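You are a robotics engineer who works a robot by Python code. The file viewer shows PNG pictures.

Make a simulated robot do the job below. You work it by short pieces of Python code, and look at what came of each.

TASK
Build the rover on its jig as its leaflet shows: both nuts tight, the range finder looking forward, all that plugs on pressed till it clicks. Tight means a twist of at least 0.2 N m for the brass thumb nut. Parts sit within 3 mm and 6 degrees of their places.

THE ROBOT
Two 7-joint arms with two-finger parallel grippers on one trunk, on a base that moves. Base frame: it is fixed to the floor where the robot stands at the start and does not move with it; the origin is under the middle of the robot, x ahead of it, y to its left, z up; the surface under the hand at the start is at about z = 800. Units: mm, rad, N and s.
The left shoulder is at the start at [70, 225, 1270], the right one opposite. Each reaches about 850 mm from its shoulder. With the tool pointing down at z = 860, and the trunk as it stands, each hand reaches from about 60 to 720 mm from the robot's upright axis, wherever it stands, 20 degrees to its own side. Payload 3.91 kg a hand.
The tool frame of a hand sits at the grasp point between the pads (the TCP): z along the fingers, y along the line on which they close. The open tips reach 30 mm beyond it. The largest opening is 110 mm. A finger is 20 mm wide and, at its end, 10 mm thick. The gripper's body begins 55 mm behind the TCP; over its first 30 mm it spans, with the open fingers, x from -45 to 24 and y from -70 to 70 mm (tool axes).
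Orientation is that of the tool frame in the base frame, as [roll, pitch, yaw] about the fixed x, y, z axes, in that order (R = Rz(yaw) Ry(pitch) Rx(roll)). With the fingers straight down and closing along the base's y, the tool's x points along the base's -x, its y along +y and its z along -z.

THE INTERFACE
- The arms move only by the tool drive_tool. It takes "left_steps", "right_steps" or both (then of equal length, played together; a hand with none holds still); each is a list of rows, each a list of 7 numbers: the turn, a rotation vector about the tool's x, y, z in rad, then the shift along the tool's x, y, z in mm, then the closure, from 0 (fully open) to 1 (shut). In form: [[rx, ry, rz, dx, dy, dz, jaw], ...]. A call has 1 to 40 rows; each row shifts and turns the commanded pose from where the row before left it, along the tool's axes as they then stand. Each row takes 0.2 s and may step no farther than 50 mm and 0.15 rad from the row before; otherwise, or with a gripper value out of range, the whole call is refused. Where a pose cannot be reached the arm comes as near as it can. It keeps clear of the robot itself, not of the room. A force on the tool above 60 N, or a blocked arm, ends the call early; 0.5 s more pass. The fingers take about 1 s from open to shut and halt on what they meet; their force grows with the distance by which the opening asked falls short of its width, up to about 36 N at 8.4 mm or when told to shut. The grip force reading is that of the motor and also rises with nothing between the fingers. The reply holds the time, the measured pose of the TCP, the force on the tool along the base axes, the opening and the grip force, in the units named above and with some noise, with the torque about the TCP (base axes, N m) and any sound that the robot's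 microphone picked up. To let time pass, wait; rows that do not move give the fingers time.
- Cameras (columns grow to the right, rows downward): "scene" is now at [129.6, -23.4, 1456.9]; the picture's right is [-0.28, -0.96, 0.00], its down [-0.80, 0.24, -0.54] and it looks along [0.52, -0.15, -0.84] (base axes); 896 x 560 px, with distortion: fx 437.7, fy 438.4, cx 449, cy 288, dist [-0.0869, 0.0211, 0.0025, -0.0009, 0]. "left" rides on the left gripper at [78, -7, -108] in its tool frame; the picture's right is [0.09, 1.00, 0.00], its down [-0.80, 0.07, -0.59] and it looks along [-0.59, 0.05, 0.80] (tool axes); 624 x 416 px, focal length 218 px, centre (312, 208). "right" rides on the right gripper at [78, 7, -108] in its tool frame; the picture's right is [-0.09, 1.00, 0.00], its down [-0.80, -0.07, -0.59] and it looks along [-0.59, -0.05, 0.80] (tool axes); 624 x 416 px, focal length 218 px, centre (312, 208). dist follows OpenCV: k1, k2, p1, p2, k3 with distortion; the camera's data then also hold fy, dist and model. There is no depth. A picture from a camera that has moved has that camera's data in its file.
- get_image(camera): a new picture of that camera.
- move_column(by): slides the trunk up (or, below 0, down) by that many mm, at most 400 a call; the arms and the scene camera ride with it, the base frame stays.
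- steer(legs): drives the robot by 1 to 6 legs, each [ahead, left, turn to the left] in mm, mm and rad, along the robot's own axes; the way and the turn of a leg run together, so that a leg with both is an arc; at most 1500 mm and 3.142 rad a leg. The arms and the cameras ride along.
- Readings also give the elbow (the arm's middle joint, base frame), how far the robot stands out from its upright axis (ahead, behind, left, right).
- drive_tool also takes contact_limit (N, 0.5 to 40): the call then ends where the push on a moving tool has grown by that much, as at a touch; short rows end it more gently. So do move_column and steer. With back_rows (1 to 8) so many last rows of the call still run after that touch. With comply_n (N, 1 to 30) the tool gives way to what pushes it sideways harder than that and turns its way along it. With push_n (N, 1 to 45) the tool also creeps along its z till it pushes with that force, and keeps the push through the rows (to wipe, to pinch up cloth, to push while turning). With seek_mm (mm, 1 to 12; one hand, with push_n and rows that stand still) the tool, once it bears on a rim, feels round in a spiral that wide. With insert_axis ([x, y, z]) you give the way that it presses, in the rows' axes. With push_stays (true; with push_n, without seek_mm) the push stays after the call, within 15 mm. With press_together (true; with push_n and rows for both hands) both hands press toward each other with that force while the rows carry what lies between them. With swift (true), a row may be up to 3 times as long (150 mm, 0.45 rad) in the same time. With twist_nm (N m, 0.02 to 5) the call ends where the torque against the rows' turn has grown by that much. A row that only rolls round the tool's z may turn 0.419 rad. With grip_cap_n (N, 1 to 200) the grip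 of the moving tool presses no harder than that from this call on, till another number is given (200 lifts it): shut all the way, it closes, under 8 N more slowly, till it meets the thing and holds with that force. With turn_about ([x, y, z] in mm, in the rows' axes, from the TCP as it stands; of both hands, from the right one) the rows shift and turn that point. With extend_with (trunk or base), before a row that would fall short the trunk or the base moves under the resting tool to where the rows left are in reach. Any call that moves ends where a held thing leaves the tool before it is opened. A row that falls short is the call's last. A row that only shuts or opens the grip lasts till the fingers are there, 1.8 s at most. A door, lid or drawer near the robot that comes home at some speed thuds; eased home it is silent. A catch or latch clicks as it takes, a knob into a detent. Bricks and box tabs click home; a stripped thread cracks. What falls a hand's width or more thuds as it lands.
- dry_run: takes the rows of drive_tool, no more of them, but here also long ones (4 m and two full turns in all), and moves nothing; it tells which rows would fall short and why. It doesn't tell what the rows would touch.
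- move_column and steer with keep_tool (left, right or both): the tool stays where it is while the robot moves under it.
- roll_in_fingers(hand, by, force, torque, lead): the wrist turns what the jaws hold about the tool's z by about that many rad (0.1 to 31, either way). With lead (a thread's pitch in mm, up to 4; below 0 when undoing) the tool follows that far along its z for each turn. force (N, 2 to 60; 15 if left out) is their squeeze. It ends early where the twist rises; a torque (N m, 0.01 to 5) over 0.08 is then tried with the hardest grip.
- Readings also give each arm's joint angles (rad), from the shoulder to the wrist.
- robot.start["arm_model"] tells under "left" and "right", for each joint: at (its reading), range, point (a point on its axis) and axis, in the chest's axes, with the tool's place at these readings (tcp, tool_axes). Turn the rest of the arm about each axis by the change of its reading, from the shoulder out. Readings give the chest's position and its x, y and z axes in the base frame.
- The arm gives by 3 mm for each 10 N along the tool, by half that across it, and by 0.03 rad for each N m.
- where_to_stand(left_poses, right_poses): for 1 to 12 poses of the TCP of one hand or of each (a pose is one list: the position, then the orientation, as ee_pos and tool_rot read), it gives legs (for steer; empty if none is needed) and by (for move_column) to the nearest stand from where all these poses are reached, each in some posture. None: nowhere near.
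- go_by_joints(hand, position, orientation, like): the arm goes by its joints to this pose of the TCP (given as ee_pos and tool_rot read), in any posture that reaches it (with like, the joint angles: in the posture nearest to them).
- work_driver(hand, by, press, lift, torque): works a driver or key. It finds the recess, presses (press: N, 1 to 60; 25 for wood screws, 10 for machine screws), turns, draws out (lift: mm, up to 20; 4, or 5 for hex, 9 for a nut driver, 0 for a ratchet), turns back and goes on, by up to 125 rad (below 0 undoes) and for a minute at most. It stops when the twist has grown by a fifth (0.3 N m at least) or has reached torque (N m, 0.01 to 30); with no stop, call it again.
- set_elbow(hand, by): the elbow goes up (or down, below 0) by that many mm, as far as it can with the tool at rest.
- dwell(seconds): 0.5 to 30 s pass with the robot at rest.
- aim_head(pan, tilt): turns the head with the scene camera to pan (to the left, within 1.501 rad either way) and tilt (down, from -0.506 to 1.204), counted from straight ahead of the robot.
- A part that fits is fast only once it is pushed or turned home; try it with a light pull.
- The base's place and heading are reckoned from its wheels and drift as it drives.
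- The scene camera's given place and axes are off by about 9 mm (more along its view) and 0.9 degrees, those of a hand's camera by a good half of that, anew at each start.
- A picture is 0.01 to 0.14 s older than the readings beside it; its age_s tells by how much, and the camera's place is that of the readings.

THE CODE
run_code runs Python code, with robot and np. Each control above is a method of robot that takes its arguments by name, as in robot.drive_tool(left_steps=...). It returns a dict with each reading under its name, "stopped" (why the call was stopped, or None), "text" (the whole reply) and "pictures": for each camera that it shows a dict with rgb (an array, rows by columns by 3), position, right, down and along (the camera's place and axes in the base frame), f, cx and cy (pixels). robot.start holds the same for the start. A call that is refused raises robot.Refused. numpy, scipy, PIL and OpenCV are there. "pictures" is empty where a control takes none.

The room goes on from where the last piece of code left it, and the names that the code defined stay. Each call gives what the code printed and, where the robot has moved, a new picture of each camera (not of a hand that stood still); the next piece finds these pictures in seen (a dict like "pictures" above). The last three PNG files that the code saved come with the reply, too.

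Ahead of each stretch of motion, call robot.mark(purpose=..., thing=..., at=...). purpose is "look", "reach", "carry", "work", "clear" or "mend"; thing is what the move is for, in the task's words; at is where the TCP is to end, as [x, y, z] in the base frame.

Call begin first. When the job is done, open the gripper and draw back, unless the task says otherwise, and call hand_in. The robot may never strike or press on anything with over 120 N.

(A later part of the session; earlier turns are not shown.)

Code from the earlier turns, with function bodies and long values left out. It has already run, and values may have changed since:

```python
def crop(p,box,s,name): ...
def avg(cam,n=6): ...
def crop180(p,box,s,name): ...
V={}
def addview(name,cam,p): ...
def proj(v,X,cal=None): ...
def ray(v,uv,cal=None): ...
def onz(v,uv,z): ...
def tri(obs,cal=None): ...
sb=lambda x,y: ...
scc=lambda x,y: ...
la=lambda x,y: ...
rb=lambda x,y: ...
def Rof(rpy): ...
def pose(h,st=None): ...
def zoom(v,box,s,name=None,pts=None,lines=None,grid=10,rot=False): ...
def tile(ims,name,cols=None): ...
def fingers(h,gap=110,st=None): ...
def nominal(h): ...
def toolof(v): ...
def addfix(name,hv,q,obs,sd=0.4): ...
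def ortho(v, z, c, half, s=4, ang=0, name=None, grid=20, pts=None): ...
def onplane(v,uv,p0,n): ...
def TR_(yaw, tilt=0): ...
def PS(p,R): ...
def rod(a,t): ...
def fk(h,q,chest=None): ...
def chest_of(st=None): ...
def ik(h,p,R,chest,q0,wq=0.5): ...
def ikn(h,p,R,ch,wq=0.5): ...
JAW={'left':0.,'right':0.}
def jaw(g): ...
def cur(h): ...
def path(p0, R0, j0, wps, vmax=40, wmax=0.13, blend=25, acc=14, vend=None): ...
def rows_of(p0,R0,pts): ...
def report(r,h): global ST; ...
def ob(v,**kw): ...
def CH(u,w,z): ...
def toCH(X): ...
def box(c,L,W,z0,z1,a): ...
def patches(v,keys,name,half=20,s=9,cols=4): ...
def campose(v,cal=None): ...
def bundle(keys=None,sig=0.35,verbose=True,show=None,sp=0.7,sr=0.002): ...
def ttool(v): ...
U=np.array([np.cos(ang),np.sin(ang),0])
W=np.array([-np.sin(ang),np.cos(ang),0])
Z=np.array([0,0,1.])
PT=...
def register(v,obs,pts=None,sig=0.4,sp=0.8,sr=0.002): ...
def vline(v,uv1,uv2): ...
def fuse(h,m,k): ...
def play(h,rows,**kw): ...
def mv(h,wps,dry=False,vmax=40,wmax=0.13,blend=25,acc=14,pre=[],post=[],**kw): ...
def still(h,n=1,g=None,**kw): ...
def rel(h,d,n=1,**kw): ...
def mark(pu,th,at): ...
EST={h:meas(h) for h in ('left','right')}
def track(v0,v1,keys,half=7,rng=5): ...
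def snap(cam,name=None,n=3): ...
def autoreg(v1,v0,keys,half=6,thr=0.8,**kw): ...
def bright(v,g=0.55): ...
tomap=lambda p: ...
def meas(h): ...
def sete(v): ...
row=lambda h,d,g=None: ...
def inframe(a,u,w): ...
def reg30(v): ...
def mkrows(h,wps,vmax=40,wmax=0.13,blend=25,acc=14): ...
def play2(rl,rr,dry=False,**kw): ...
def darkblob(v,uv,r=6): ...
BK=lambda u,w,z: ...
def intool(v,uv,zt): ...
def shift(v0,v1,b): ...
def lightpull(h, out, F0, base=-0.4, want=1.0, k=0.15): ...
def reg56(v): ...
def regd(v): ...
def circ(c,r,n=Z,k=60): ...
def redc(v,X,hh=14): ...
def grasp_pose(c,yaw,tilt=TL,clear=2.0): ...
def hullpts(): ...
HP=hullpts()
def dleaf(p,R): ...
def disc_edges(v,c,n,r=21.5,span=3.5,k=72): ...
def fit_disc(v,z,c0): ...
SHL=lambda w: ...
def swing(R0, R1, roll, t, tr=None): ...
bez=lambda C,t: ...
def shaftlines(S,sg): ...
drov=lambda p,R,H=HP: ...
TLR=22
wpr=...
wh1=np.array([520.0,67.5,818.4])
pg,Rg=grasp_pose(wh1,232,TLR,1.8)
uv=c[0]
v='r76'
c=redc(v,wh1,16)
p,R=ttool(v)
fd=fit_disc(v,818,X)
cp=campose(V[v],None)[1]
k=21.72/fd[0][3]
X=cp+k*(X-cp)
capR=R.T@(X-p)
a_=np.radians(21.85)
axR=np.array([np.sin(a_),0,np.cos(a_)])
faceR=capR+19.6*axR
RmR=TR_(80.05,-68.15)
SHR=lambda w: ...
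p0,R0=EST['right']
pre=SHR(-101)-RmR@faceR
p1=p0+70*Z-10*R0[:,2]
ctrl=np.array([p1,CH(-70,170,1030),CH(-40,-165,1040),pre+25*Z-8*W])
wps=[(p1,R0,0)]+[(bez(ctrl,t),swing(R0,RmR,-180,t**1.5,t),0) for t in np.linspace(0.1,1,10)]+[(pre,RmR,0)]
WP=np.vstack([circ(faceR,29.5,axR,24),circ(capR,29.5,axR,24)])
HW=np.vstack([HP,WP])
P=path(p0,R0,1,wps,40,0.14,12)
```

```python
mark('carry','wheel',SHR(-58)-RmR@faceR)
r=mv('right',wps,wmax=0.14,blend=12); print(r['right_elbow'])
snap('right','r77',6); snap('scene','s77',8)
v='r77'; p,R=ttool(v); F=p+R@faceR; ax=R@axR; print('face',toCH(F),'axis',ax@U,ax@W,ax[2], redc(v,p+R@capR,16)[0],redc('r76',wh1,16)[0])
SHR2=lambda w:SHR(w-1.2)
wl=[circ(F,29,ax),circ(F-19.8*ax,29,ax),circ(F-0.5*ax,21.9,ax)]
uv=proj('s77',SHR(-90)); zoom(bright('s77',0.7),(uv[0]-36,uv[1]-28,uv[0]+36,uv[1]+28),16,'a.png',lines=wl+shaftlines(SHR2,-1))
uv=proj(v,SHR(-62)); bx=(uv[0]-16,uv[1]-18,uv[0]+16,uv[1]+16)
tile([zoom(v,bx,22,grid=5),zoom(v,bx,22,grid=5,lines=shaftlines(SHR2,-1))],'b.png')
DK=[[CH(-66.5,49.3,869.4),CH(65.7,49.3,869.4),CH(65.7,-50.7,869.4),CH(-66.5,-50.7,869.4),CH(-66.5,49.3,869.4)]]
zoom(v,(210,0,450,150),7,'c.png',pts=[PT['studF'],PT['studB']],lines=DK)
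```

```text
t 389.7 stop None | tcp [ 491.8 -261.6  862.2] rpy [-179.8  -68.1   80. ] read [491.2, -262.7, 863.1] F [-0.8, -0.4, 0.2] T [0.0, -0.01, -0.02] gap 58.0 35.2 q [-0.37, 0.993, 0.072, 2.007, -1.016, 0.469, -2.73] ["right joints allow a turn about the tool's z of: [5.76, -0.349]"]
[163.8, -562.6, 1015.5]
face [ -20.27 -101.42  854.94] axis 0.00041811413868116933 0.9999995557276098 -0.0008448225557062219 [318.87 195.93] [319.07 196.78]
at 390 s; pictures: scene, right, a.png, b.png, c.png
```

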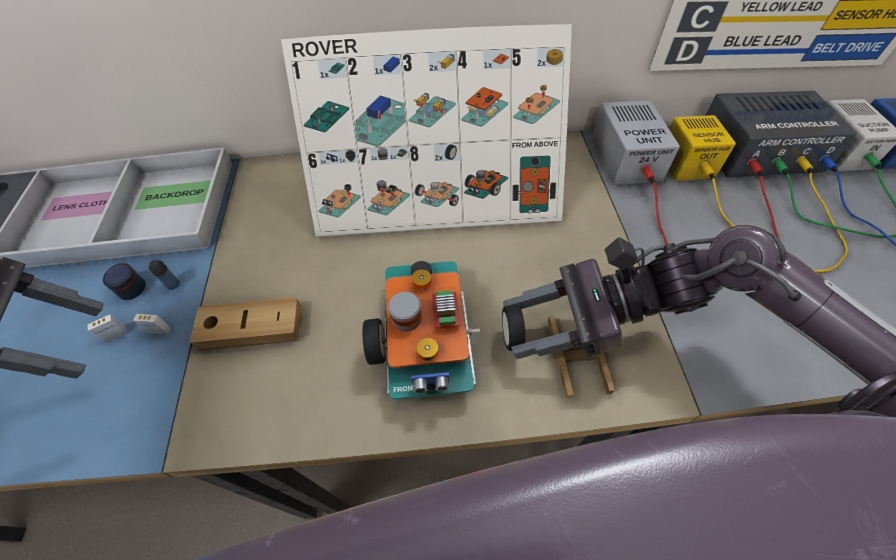

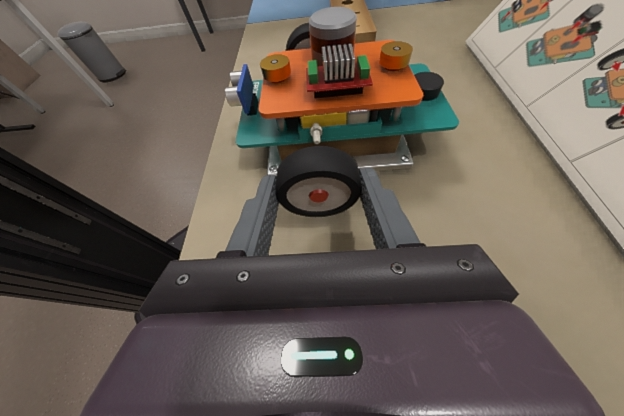

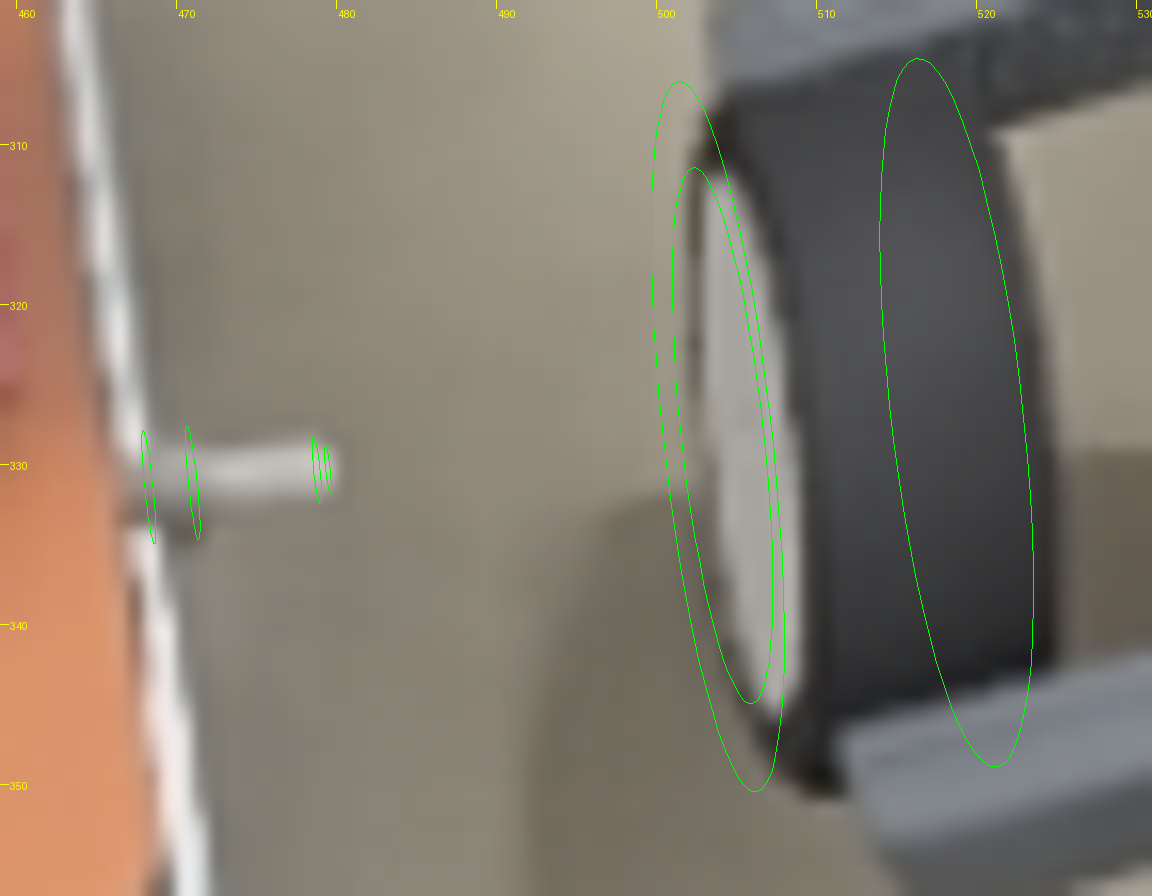

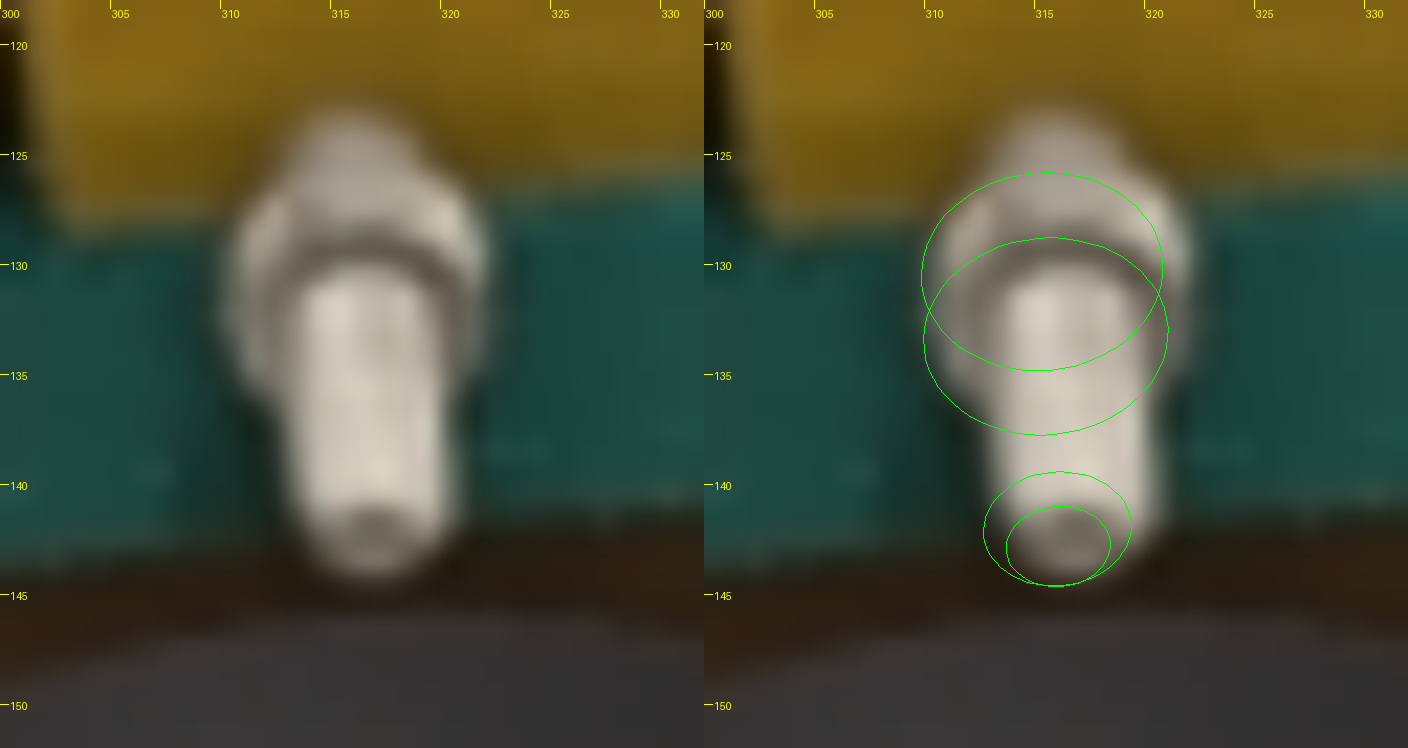

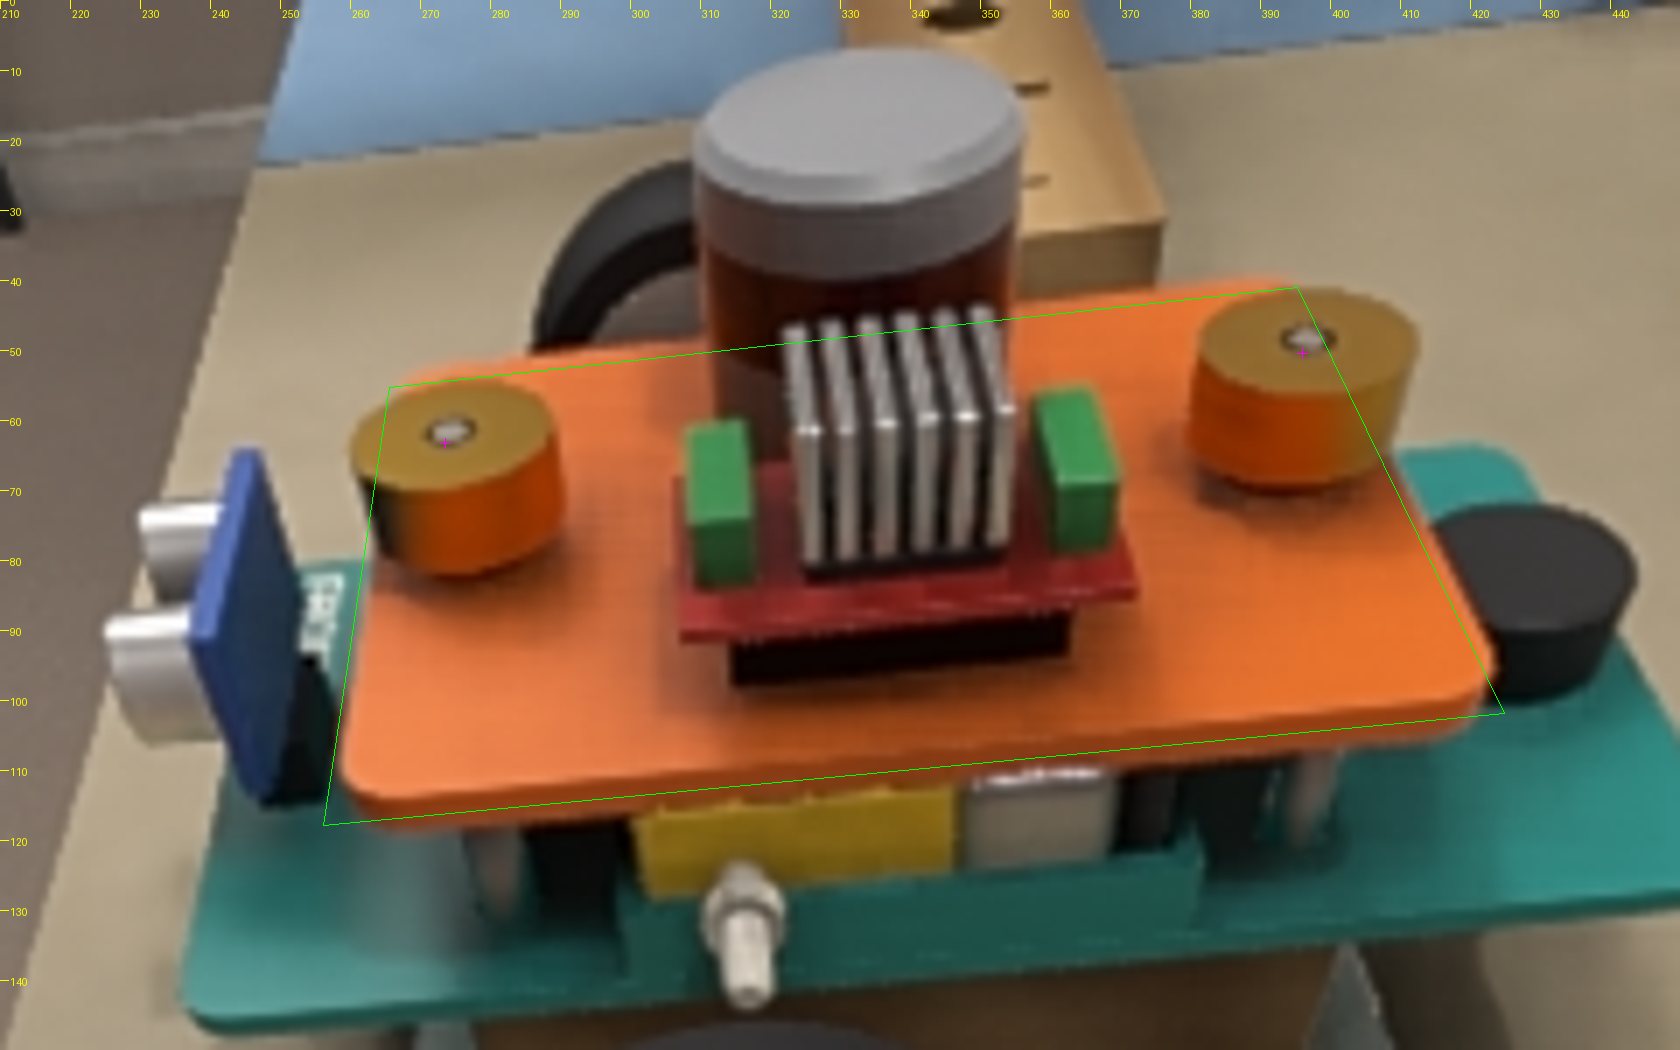

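```python
p0,R0=EST['right']
mv('right',[(p0+30.5*W+1.0*U+0.2*Z,R0,0)],vmax=12)
snap('scene','s78',8); snap('right','r78',4)
v='r78'; p,R=ttool(v); F=p+R@faceR; ax=R@axR; print('face',toCH(F),'axis',ax@U,ax@W,ax[2])
wl=[circ(F,29,ax),circ(F-19.8*ax,29,ax),circ(F-0.5*ax,21.9,ax)]
bx=(458,303,510,358)
tile([zoom(bright('s78',0.7),bx,16),zoom(bright('s78',0.7),bx,16,lines=wl+shaftlines(SHR2,-1))],'a.png')
print(track('r77','r78',['studF','studB'],12))
PT['_d']=CH(-0.6,-27.6,898); print(track('r77','r78',['_d'],10))
zoom(v,(210,0,450,150),7,'c.png',pts=[PT['studF'],PT['studB']],lines=DK)
```

```text
t 391.4 stop None | tcp [ 497.5 -231.5  862.4] rpy [-179.9  -68.1   80.2] read [497.3, -232.4, 862.8] F [0.6, 0.0, -0.3] T [0.0, 0.01, 0.01] gap 58.0 35.9 q [-0.274, 0.949, -0.037, 2.026, -0.995, 0.386, -2.693] ["right joints allow a turn about the tool's z of: [5.76, -0.349]"]
face [-19.62 -71.1  854.84] axis -0.0011721282302511963 0.999999036783437 -0.0007433354629181022
{'studF': (array([-1.  ,  0.25,  0.  ]), 0.96), 'studB': (array([-0.25,  0.25,  0.  ]), 0.97)}
{'_d': (array([-0.5,  0.5,  0. ]), 0.94)}
at 391 s; pictures: scene, right, a.png, c.png
```

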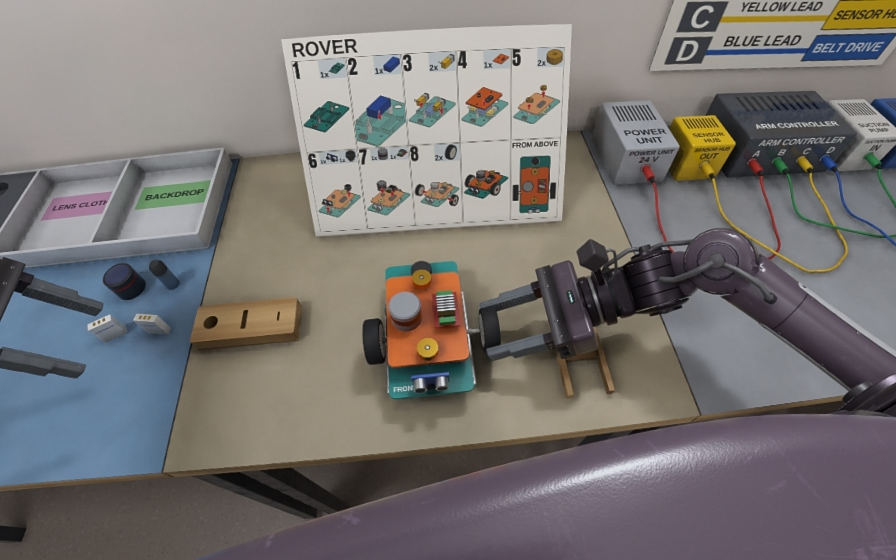

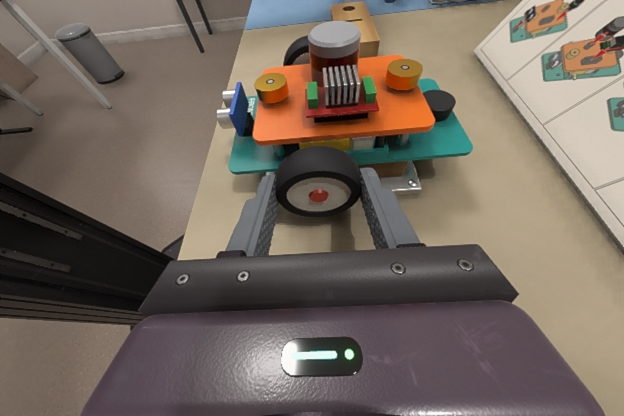

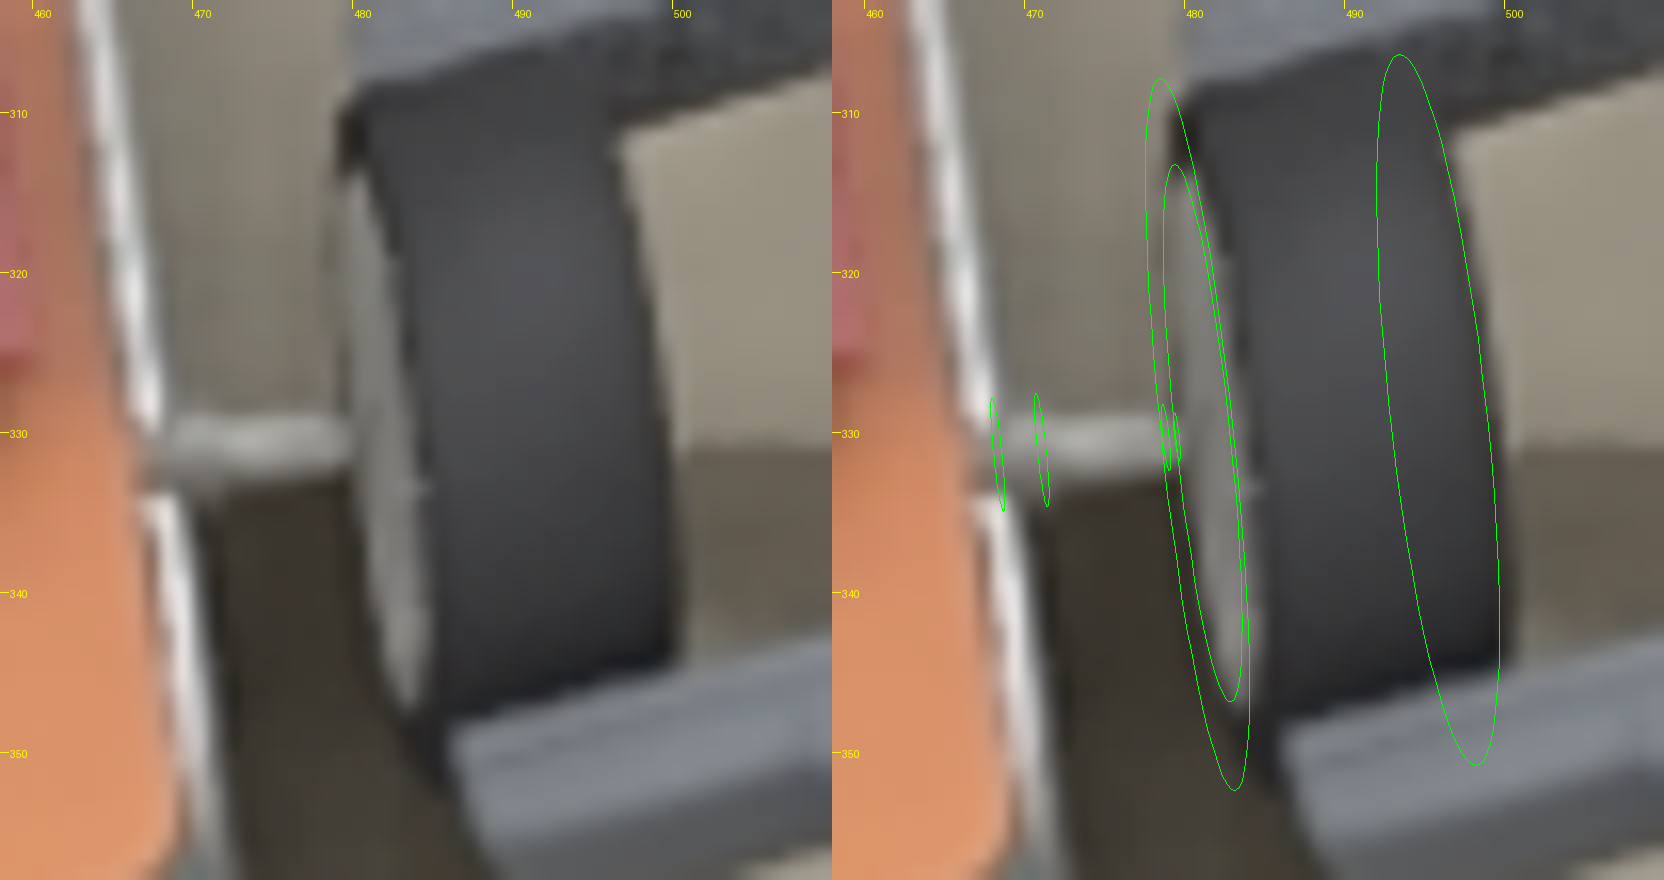

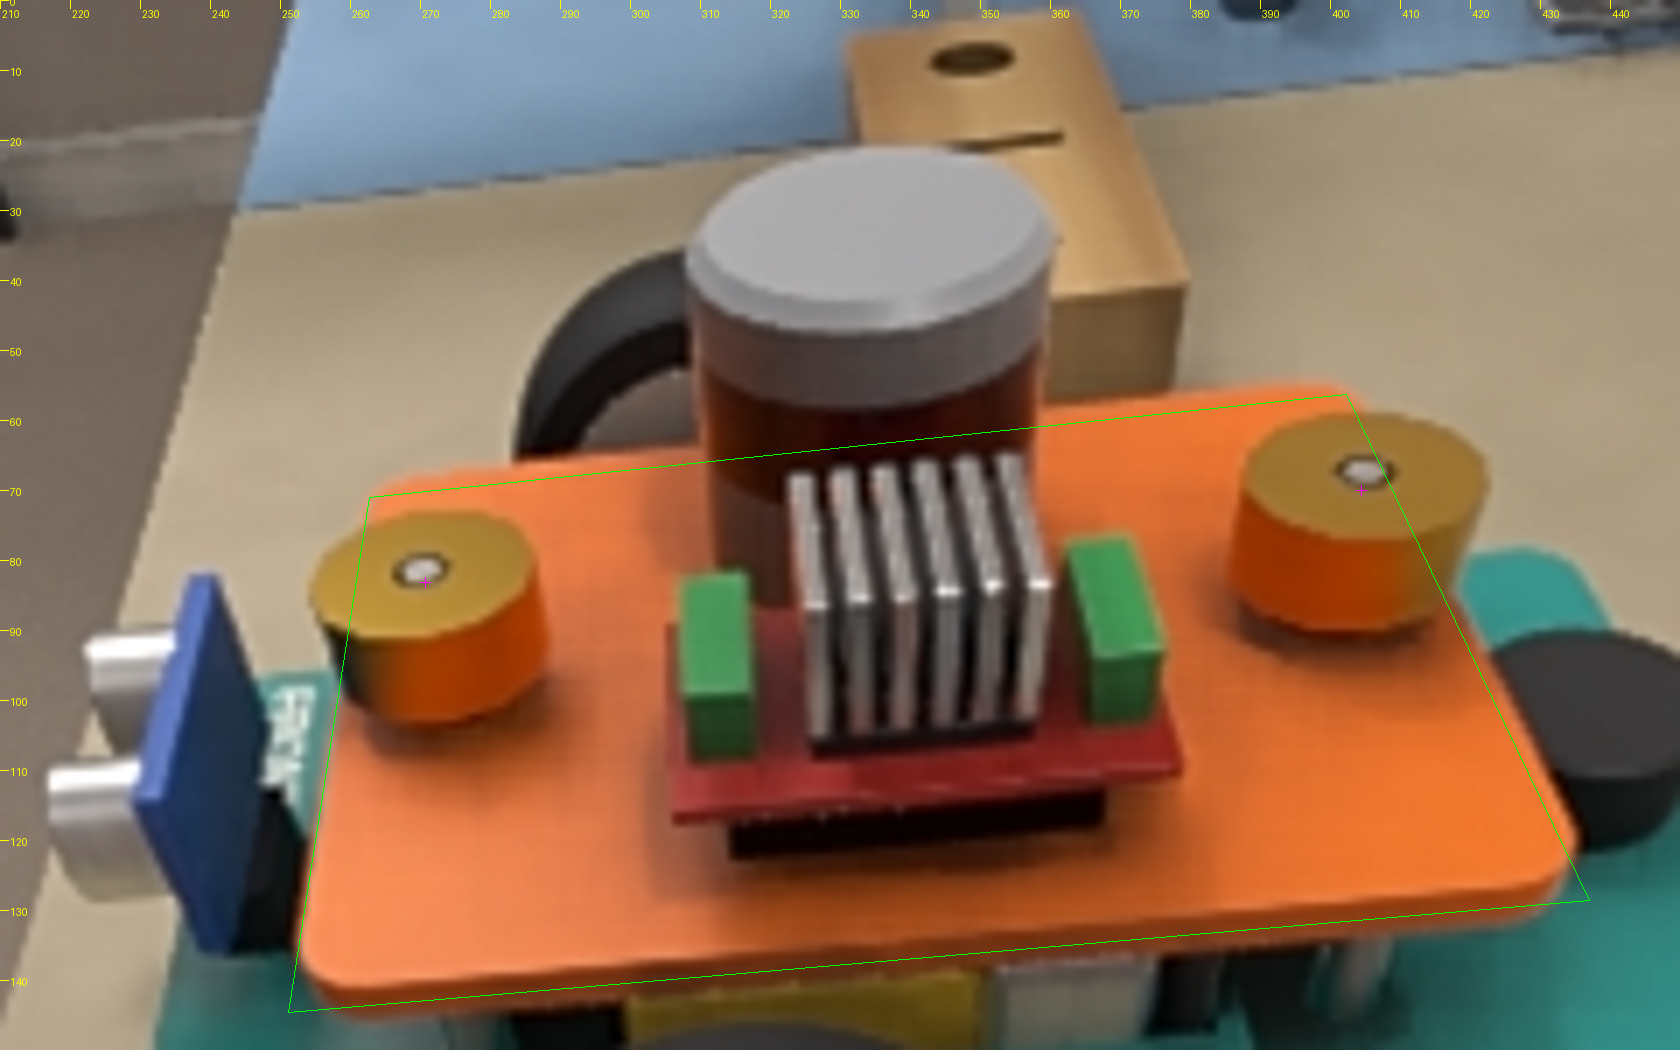

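```python
rows=[row('right',1.0*W+0.3*Z)]+[row('right',1.5*W)]*12
r=play('right',rows,contact_limit=9)
f=np.array(r['right_wrist_force']); print(f@U,f@W,f[2])
EST['right']=meas('right')
snap('scene','s79',6); snap('right','r79',4)
p,R=ttool('r79'); F=p+R@faceR; ax=R@axR; print('face',toCH(F),'axis',ax@U,ax@W,ax[2])
tile([zoom(bright('s78',0.7),bx,16),zoom(bright('s79',0.7),bx,16)],'a.png')
```

```text
t 394.8 stop stopped in row 13 (right hand): the force on the tool changed by as much as was asked; the commanded pose now lies on the row's line, as far along as the tool got | tcp [ 500.5 -215.9  864.6] rpy [-179.4  -67.6   79.7] read [500.9, -216.2, 862.4] F [-0.6, -3.3, 0.2] T [-0.03, 0.03, -0.04] gap 58.0 36.0 q [-0.227, 0.911, -0.073, 2.035, -1.009, 0.33, -2.676] ["right joints allow a turn about the tool's z of: [5.76, -0.349]", 'heard: snap', "stopped in row 13 (right hand): the force on the tool changed by as much as was asked; the commanded pose now lies on the row's line, as far along as the tool got"]
-0.020772623048261826 -3.354037641132206 0.2
face [-19.65 -55.27 854.86] axis -0.001353672994182768 0.9999587462495908 -0.008981835467799307
at 395 s; pictures: scene, right, a.png
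```

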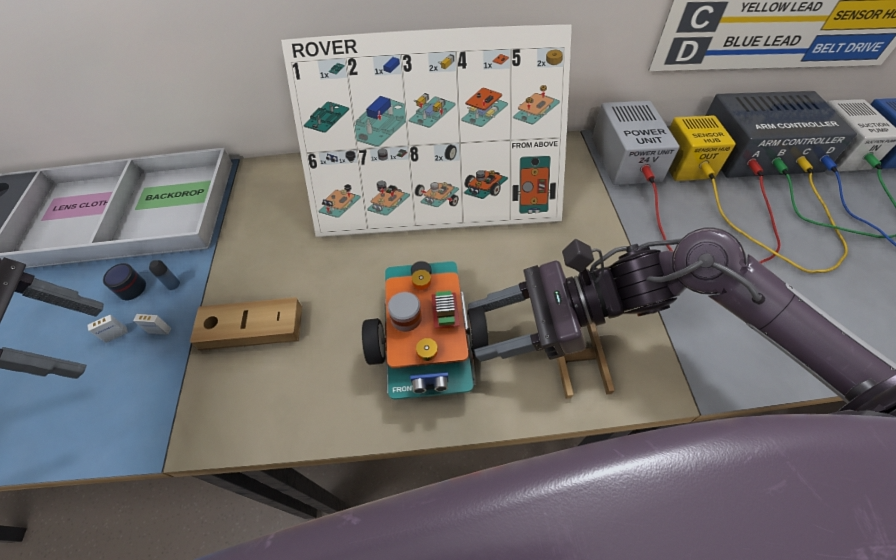

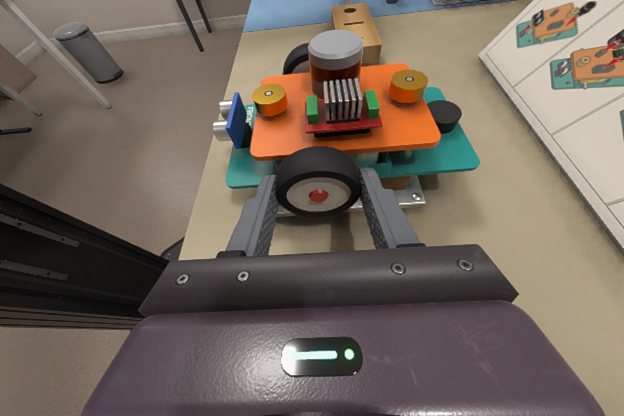

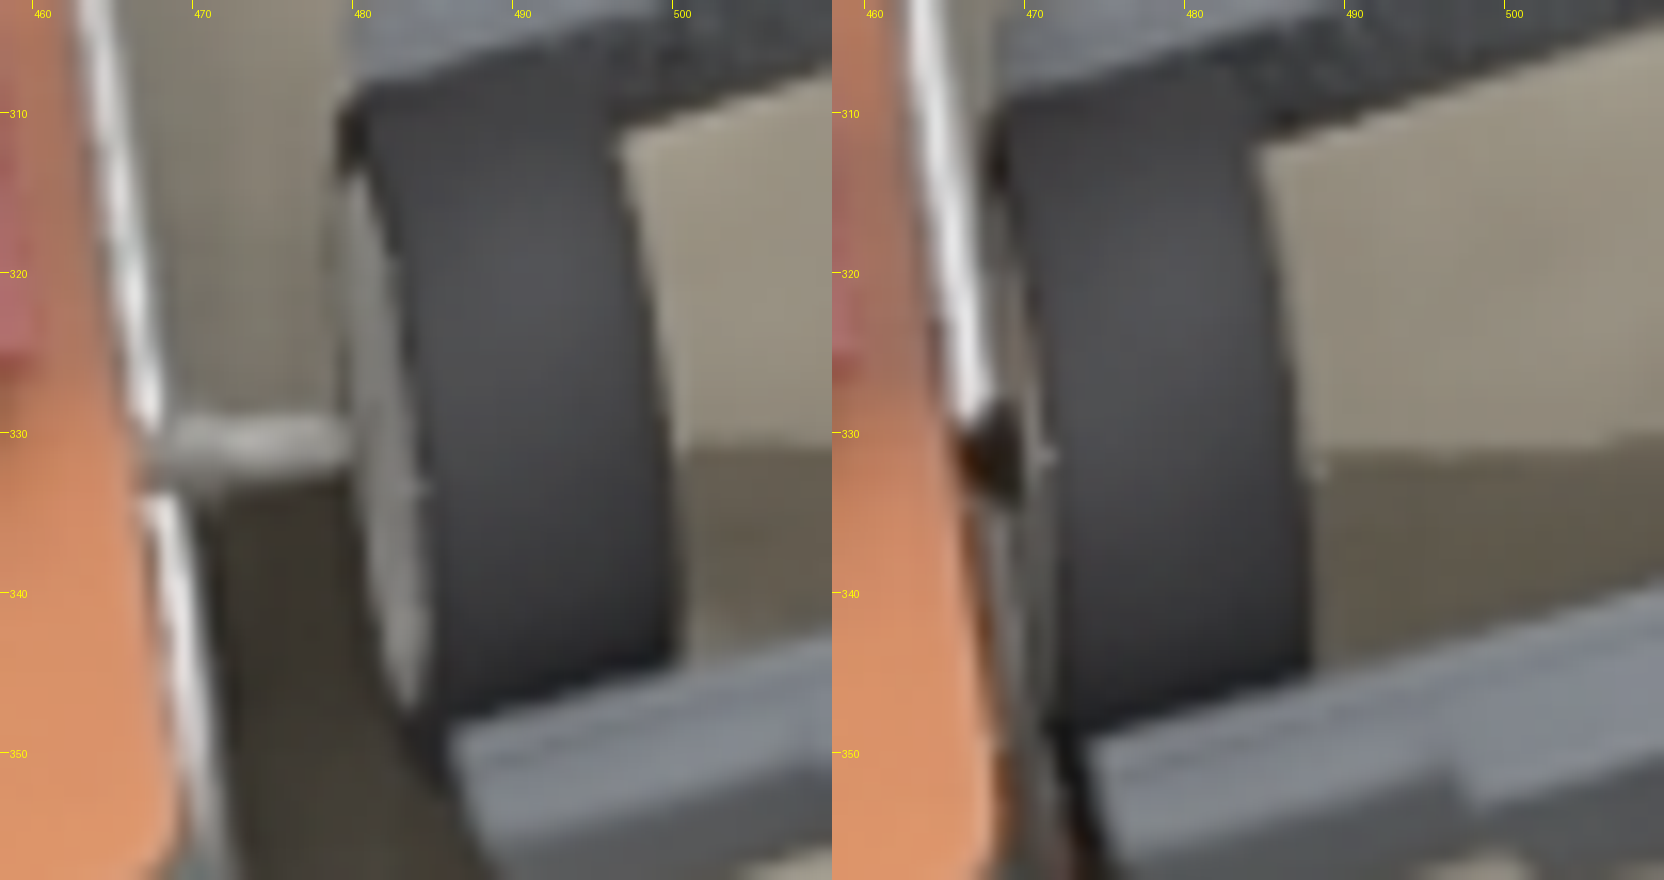

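```python
mark('work','wheel',EST['right'][0]-3*W)
r=play('right',[row('right',-1.2*W)]*3+[row('right',[0,0,0])]*3)
f=np.array(r['right_wrist_force']); print(f@U,f@W,f[2])
snap('scene','s80',6); snap('right','r80',3)
tile([zoom(bright('s79',0.7),bx,16),zoom(bright('s80',0.7),bx,16)],'a.png')
tile([zoom(k,(260,115,400,185),6) for k in ('r79','r80')],'b.png')
```

```text
t 396.0 stop None | tcp [ 499.8 -217.6  863.5] rpy [179.9 -67.9  80.4] read [500.2, -217.5, 863.7] F [-0.3, 1.6, -1.8] T [-0.03, 0.07, 0.03] gap 58.0 35.2 q [-0.236, 0.915, -0.068, 2.032, -1.005, 0.342, -2.688] ["right joints allow a turn about the tool's z of: [5.76, -0.349]"]
-0.5719496020143704 1.5240976519749656 -1.8
at 396 s; pictures: scene, a.png, b.png
```

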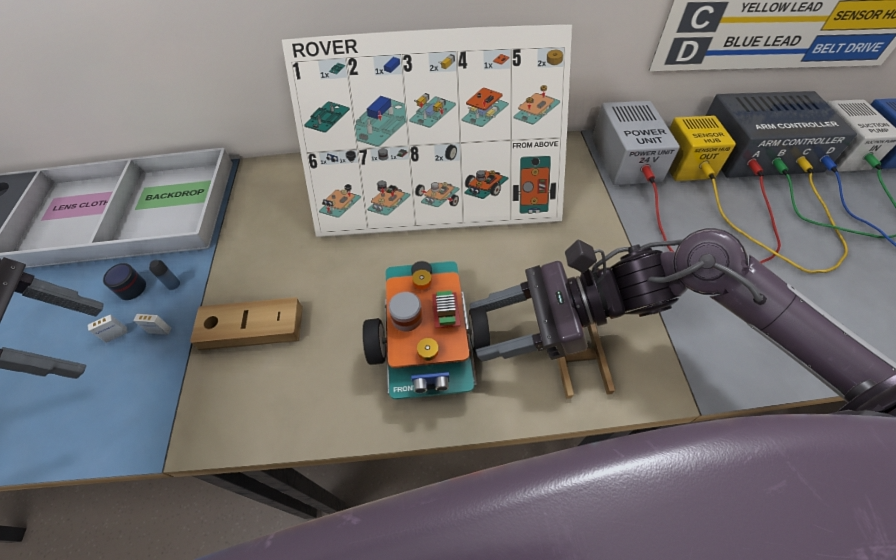

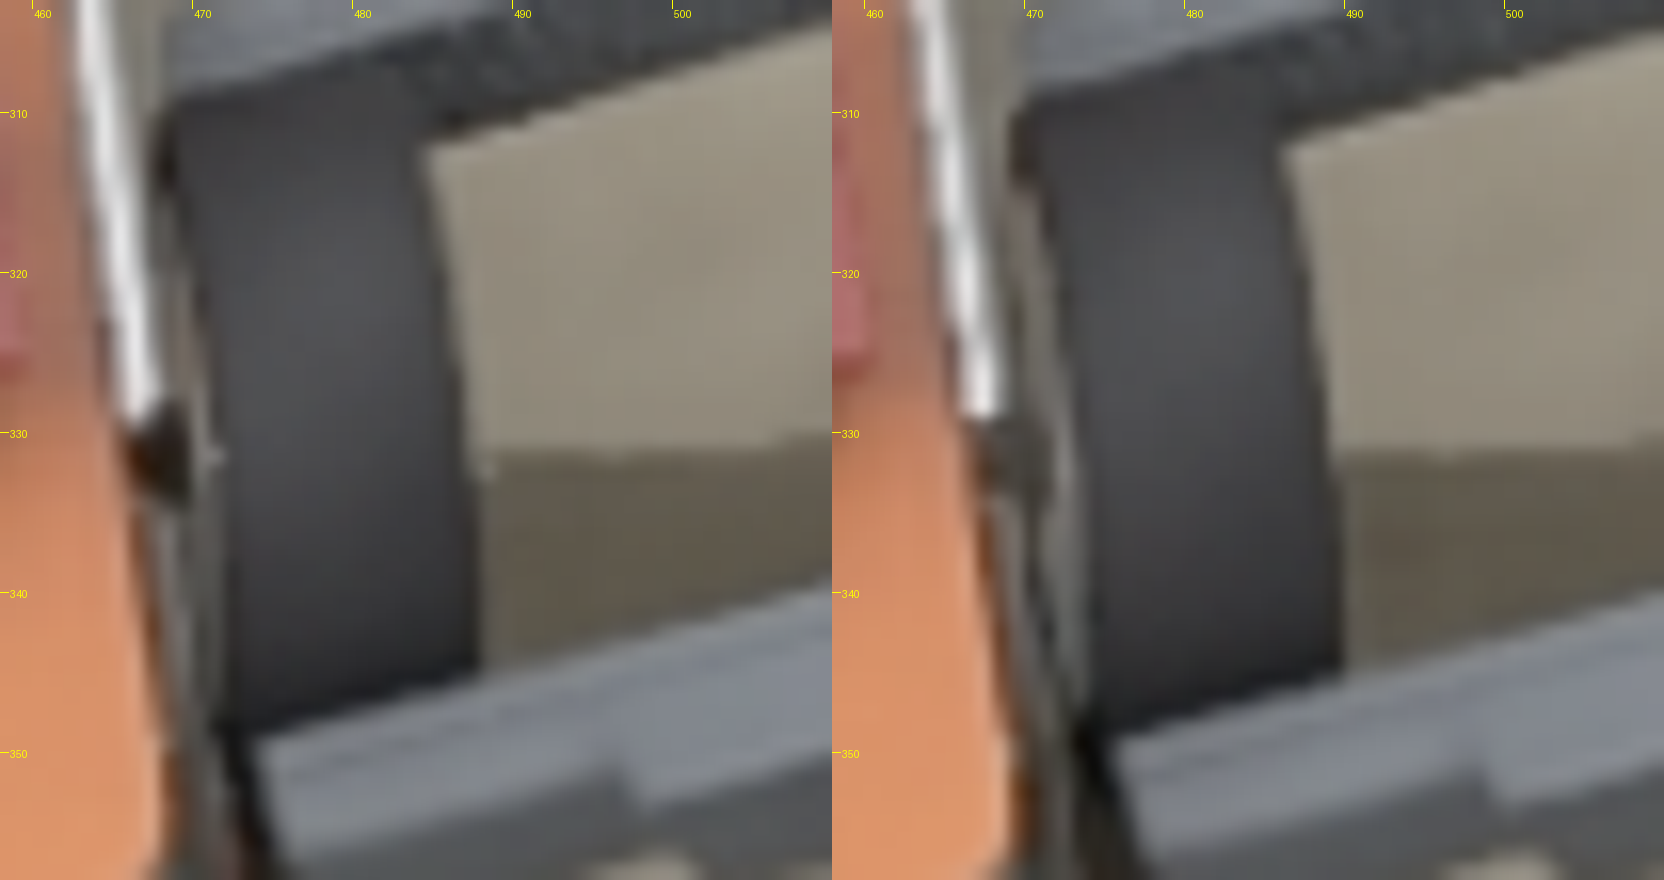

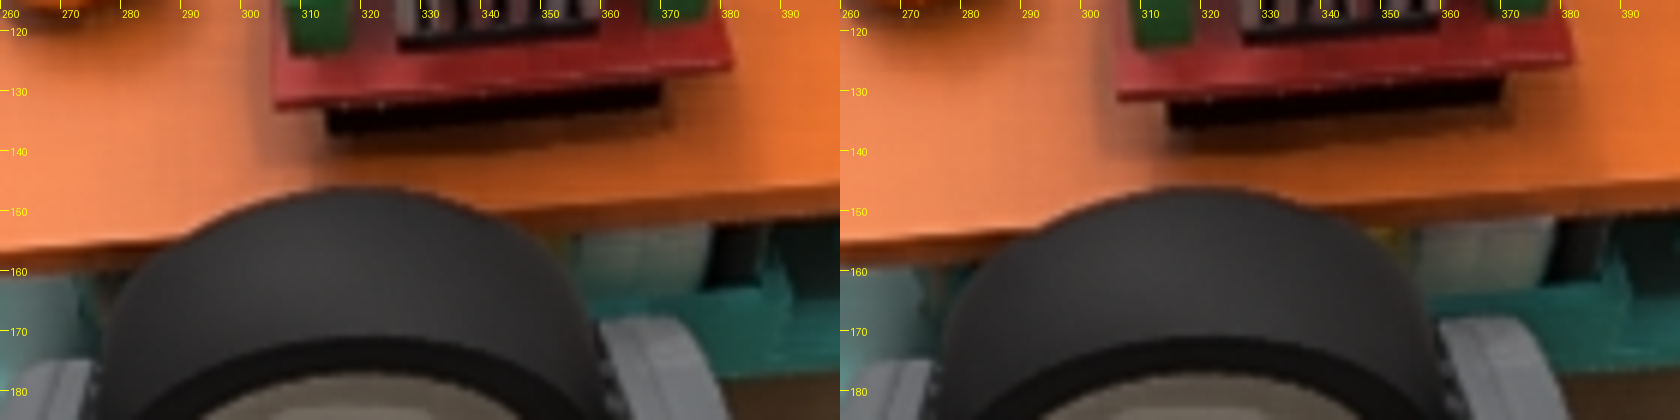

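```python
EST['right']=meas('right'); park=CH(-20,-225,900)
mark('clear','wheel',park)
play('right',[row('right',0.8*W,72),row('right',[0,0,0],72),row('right',[0,0,0],72)])
p0,R0=EST['right']
wps=[(p0-45*W+8*Z,R0,80),(park,R0,90)]
if mv('right',wps,dry=True): mv('right',wps)
snap('scene','s81',6); snap('right','r81',4)
zoom(bright('s81',0.8),(345,245,515,415),6,'a.png',grid=0)
zoom(bright('r81',0.8),(220,0,440,160),7,'b.png',grid=0)
zoom('s81',(280,20,580,240),6,'c.png',grid=0)
```

```text
t 397.2 stop None | tcp [ 501.4 -217.8  862.7] rpy [179.6 -68.4  80.8] read [500.2, -217.1, 863.7] F [0.1, 0.6, 0.4] T [0.01, 0.03, 0.01] gap 72.0 0.0 q [-0.236, 0.911, -0.07, 2.03, -1.004, 0.347, -2.691] ["right joints allow a turn about the tool's z of: [5.76, -0.349]"]
6 every row is in reach
t 398.9 stop None | tcp [ 476.8 -352.1  899.4] rpy [179.8 -68.2  80.3] read [476.3, -352.0, 899.0] F [-0.5, -0.2, -0.8] T [-0.01, -0.01, -0.01] gap 89.9 0.0 q [-0.627, 1.065, 0.471, 1.95, -1.182, 0.693, -2.813] ["right joints allow a turn about the tool's z of: [5.76, -0.175]"]
at 399 s; pictures: scene, right, a.png, b.png, c.png
```

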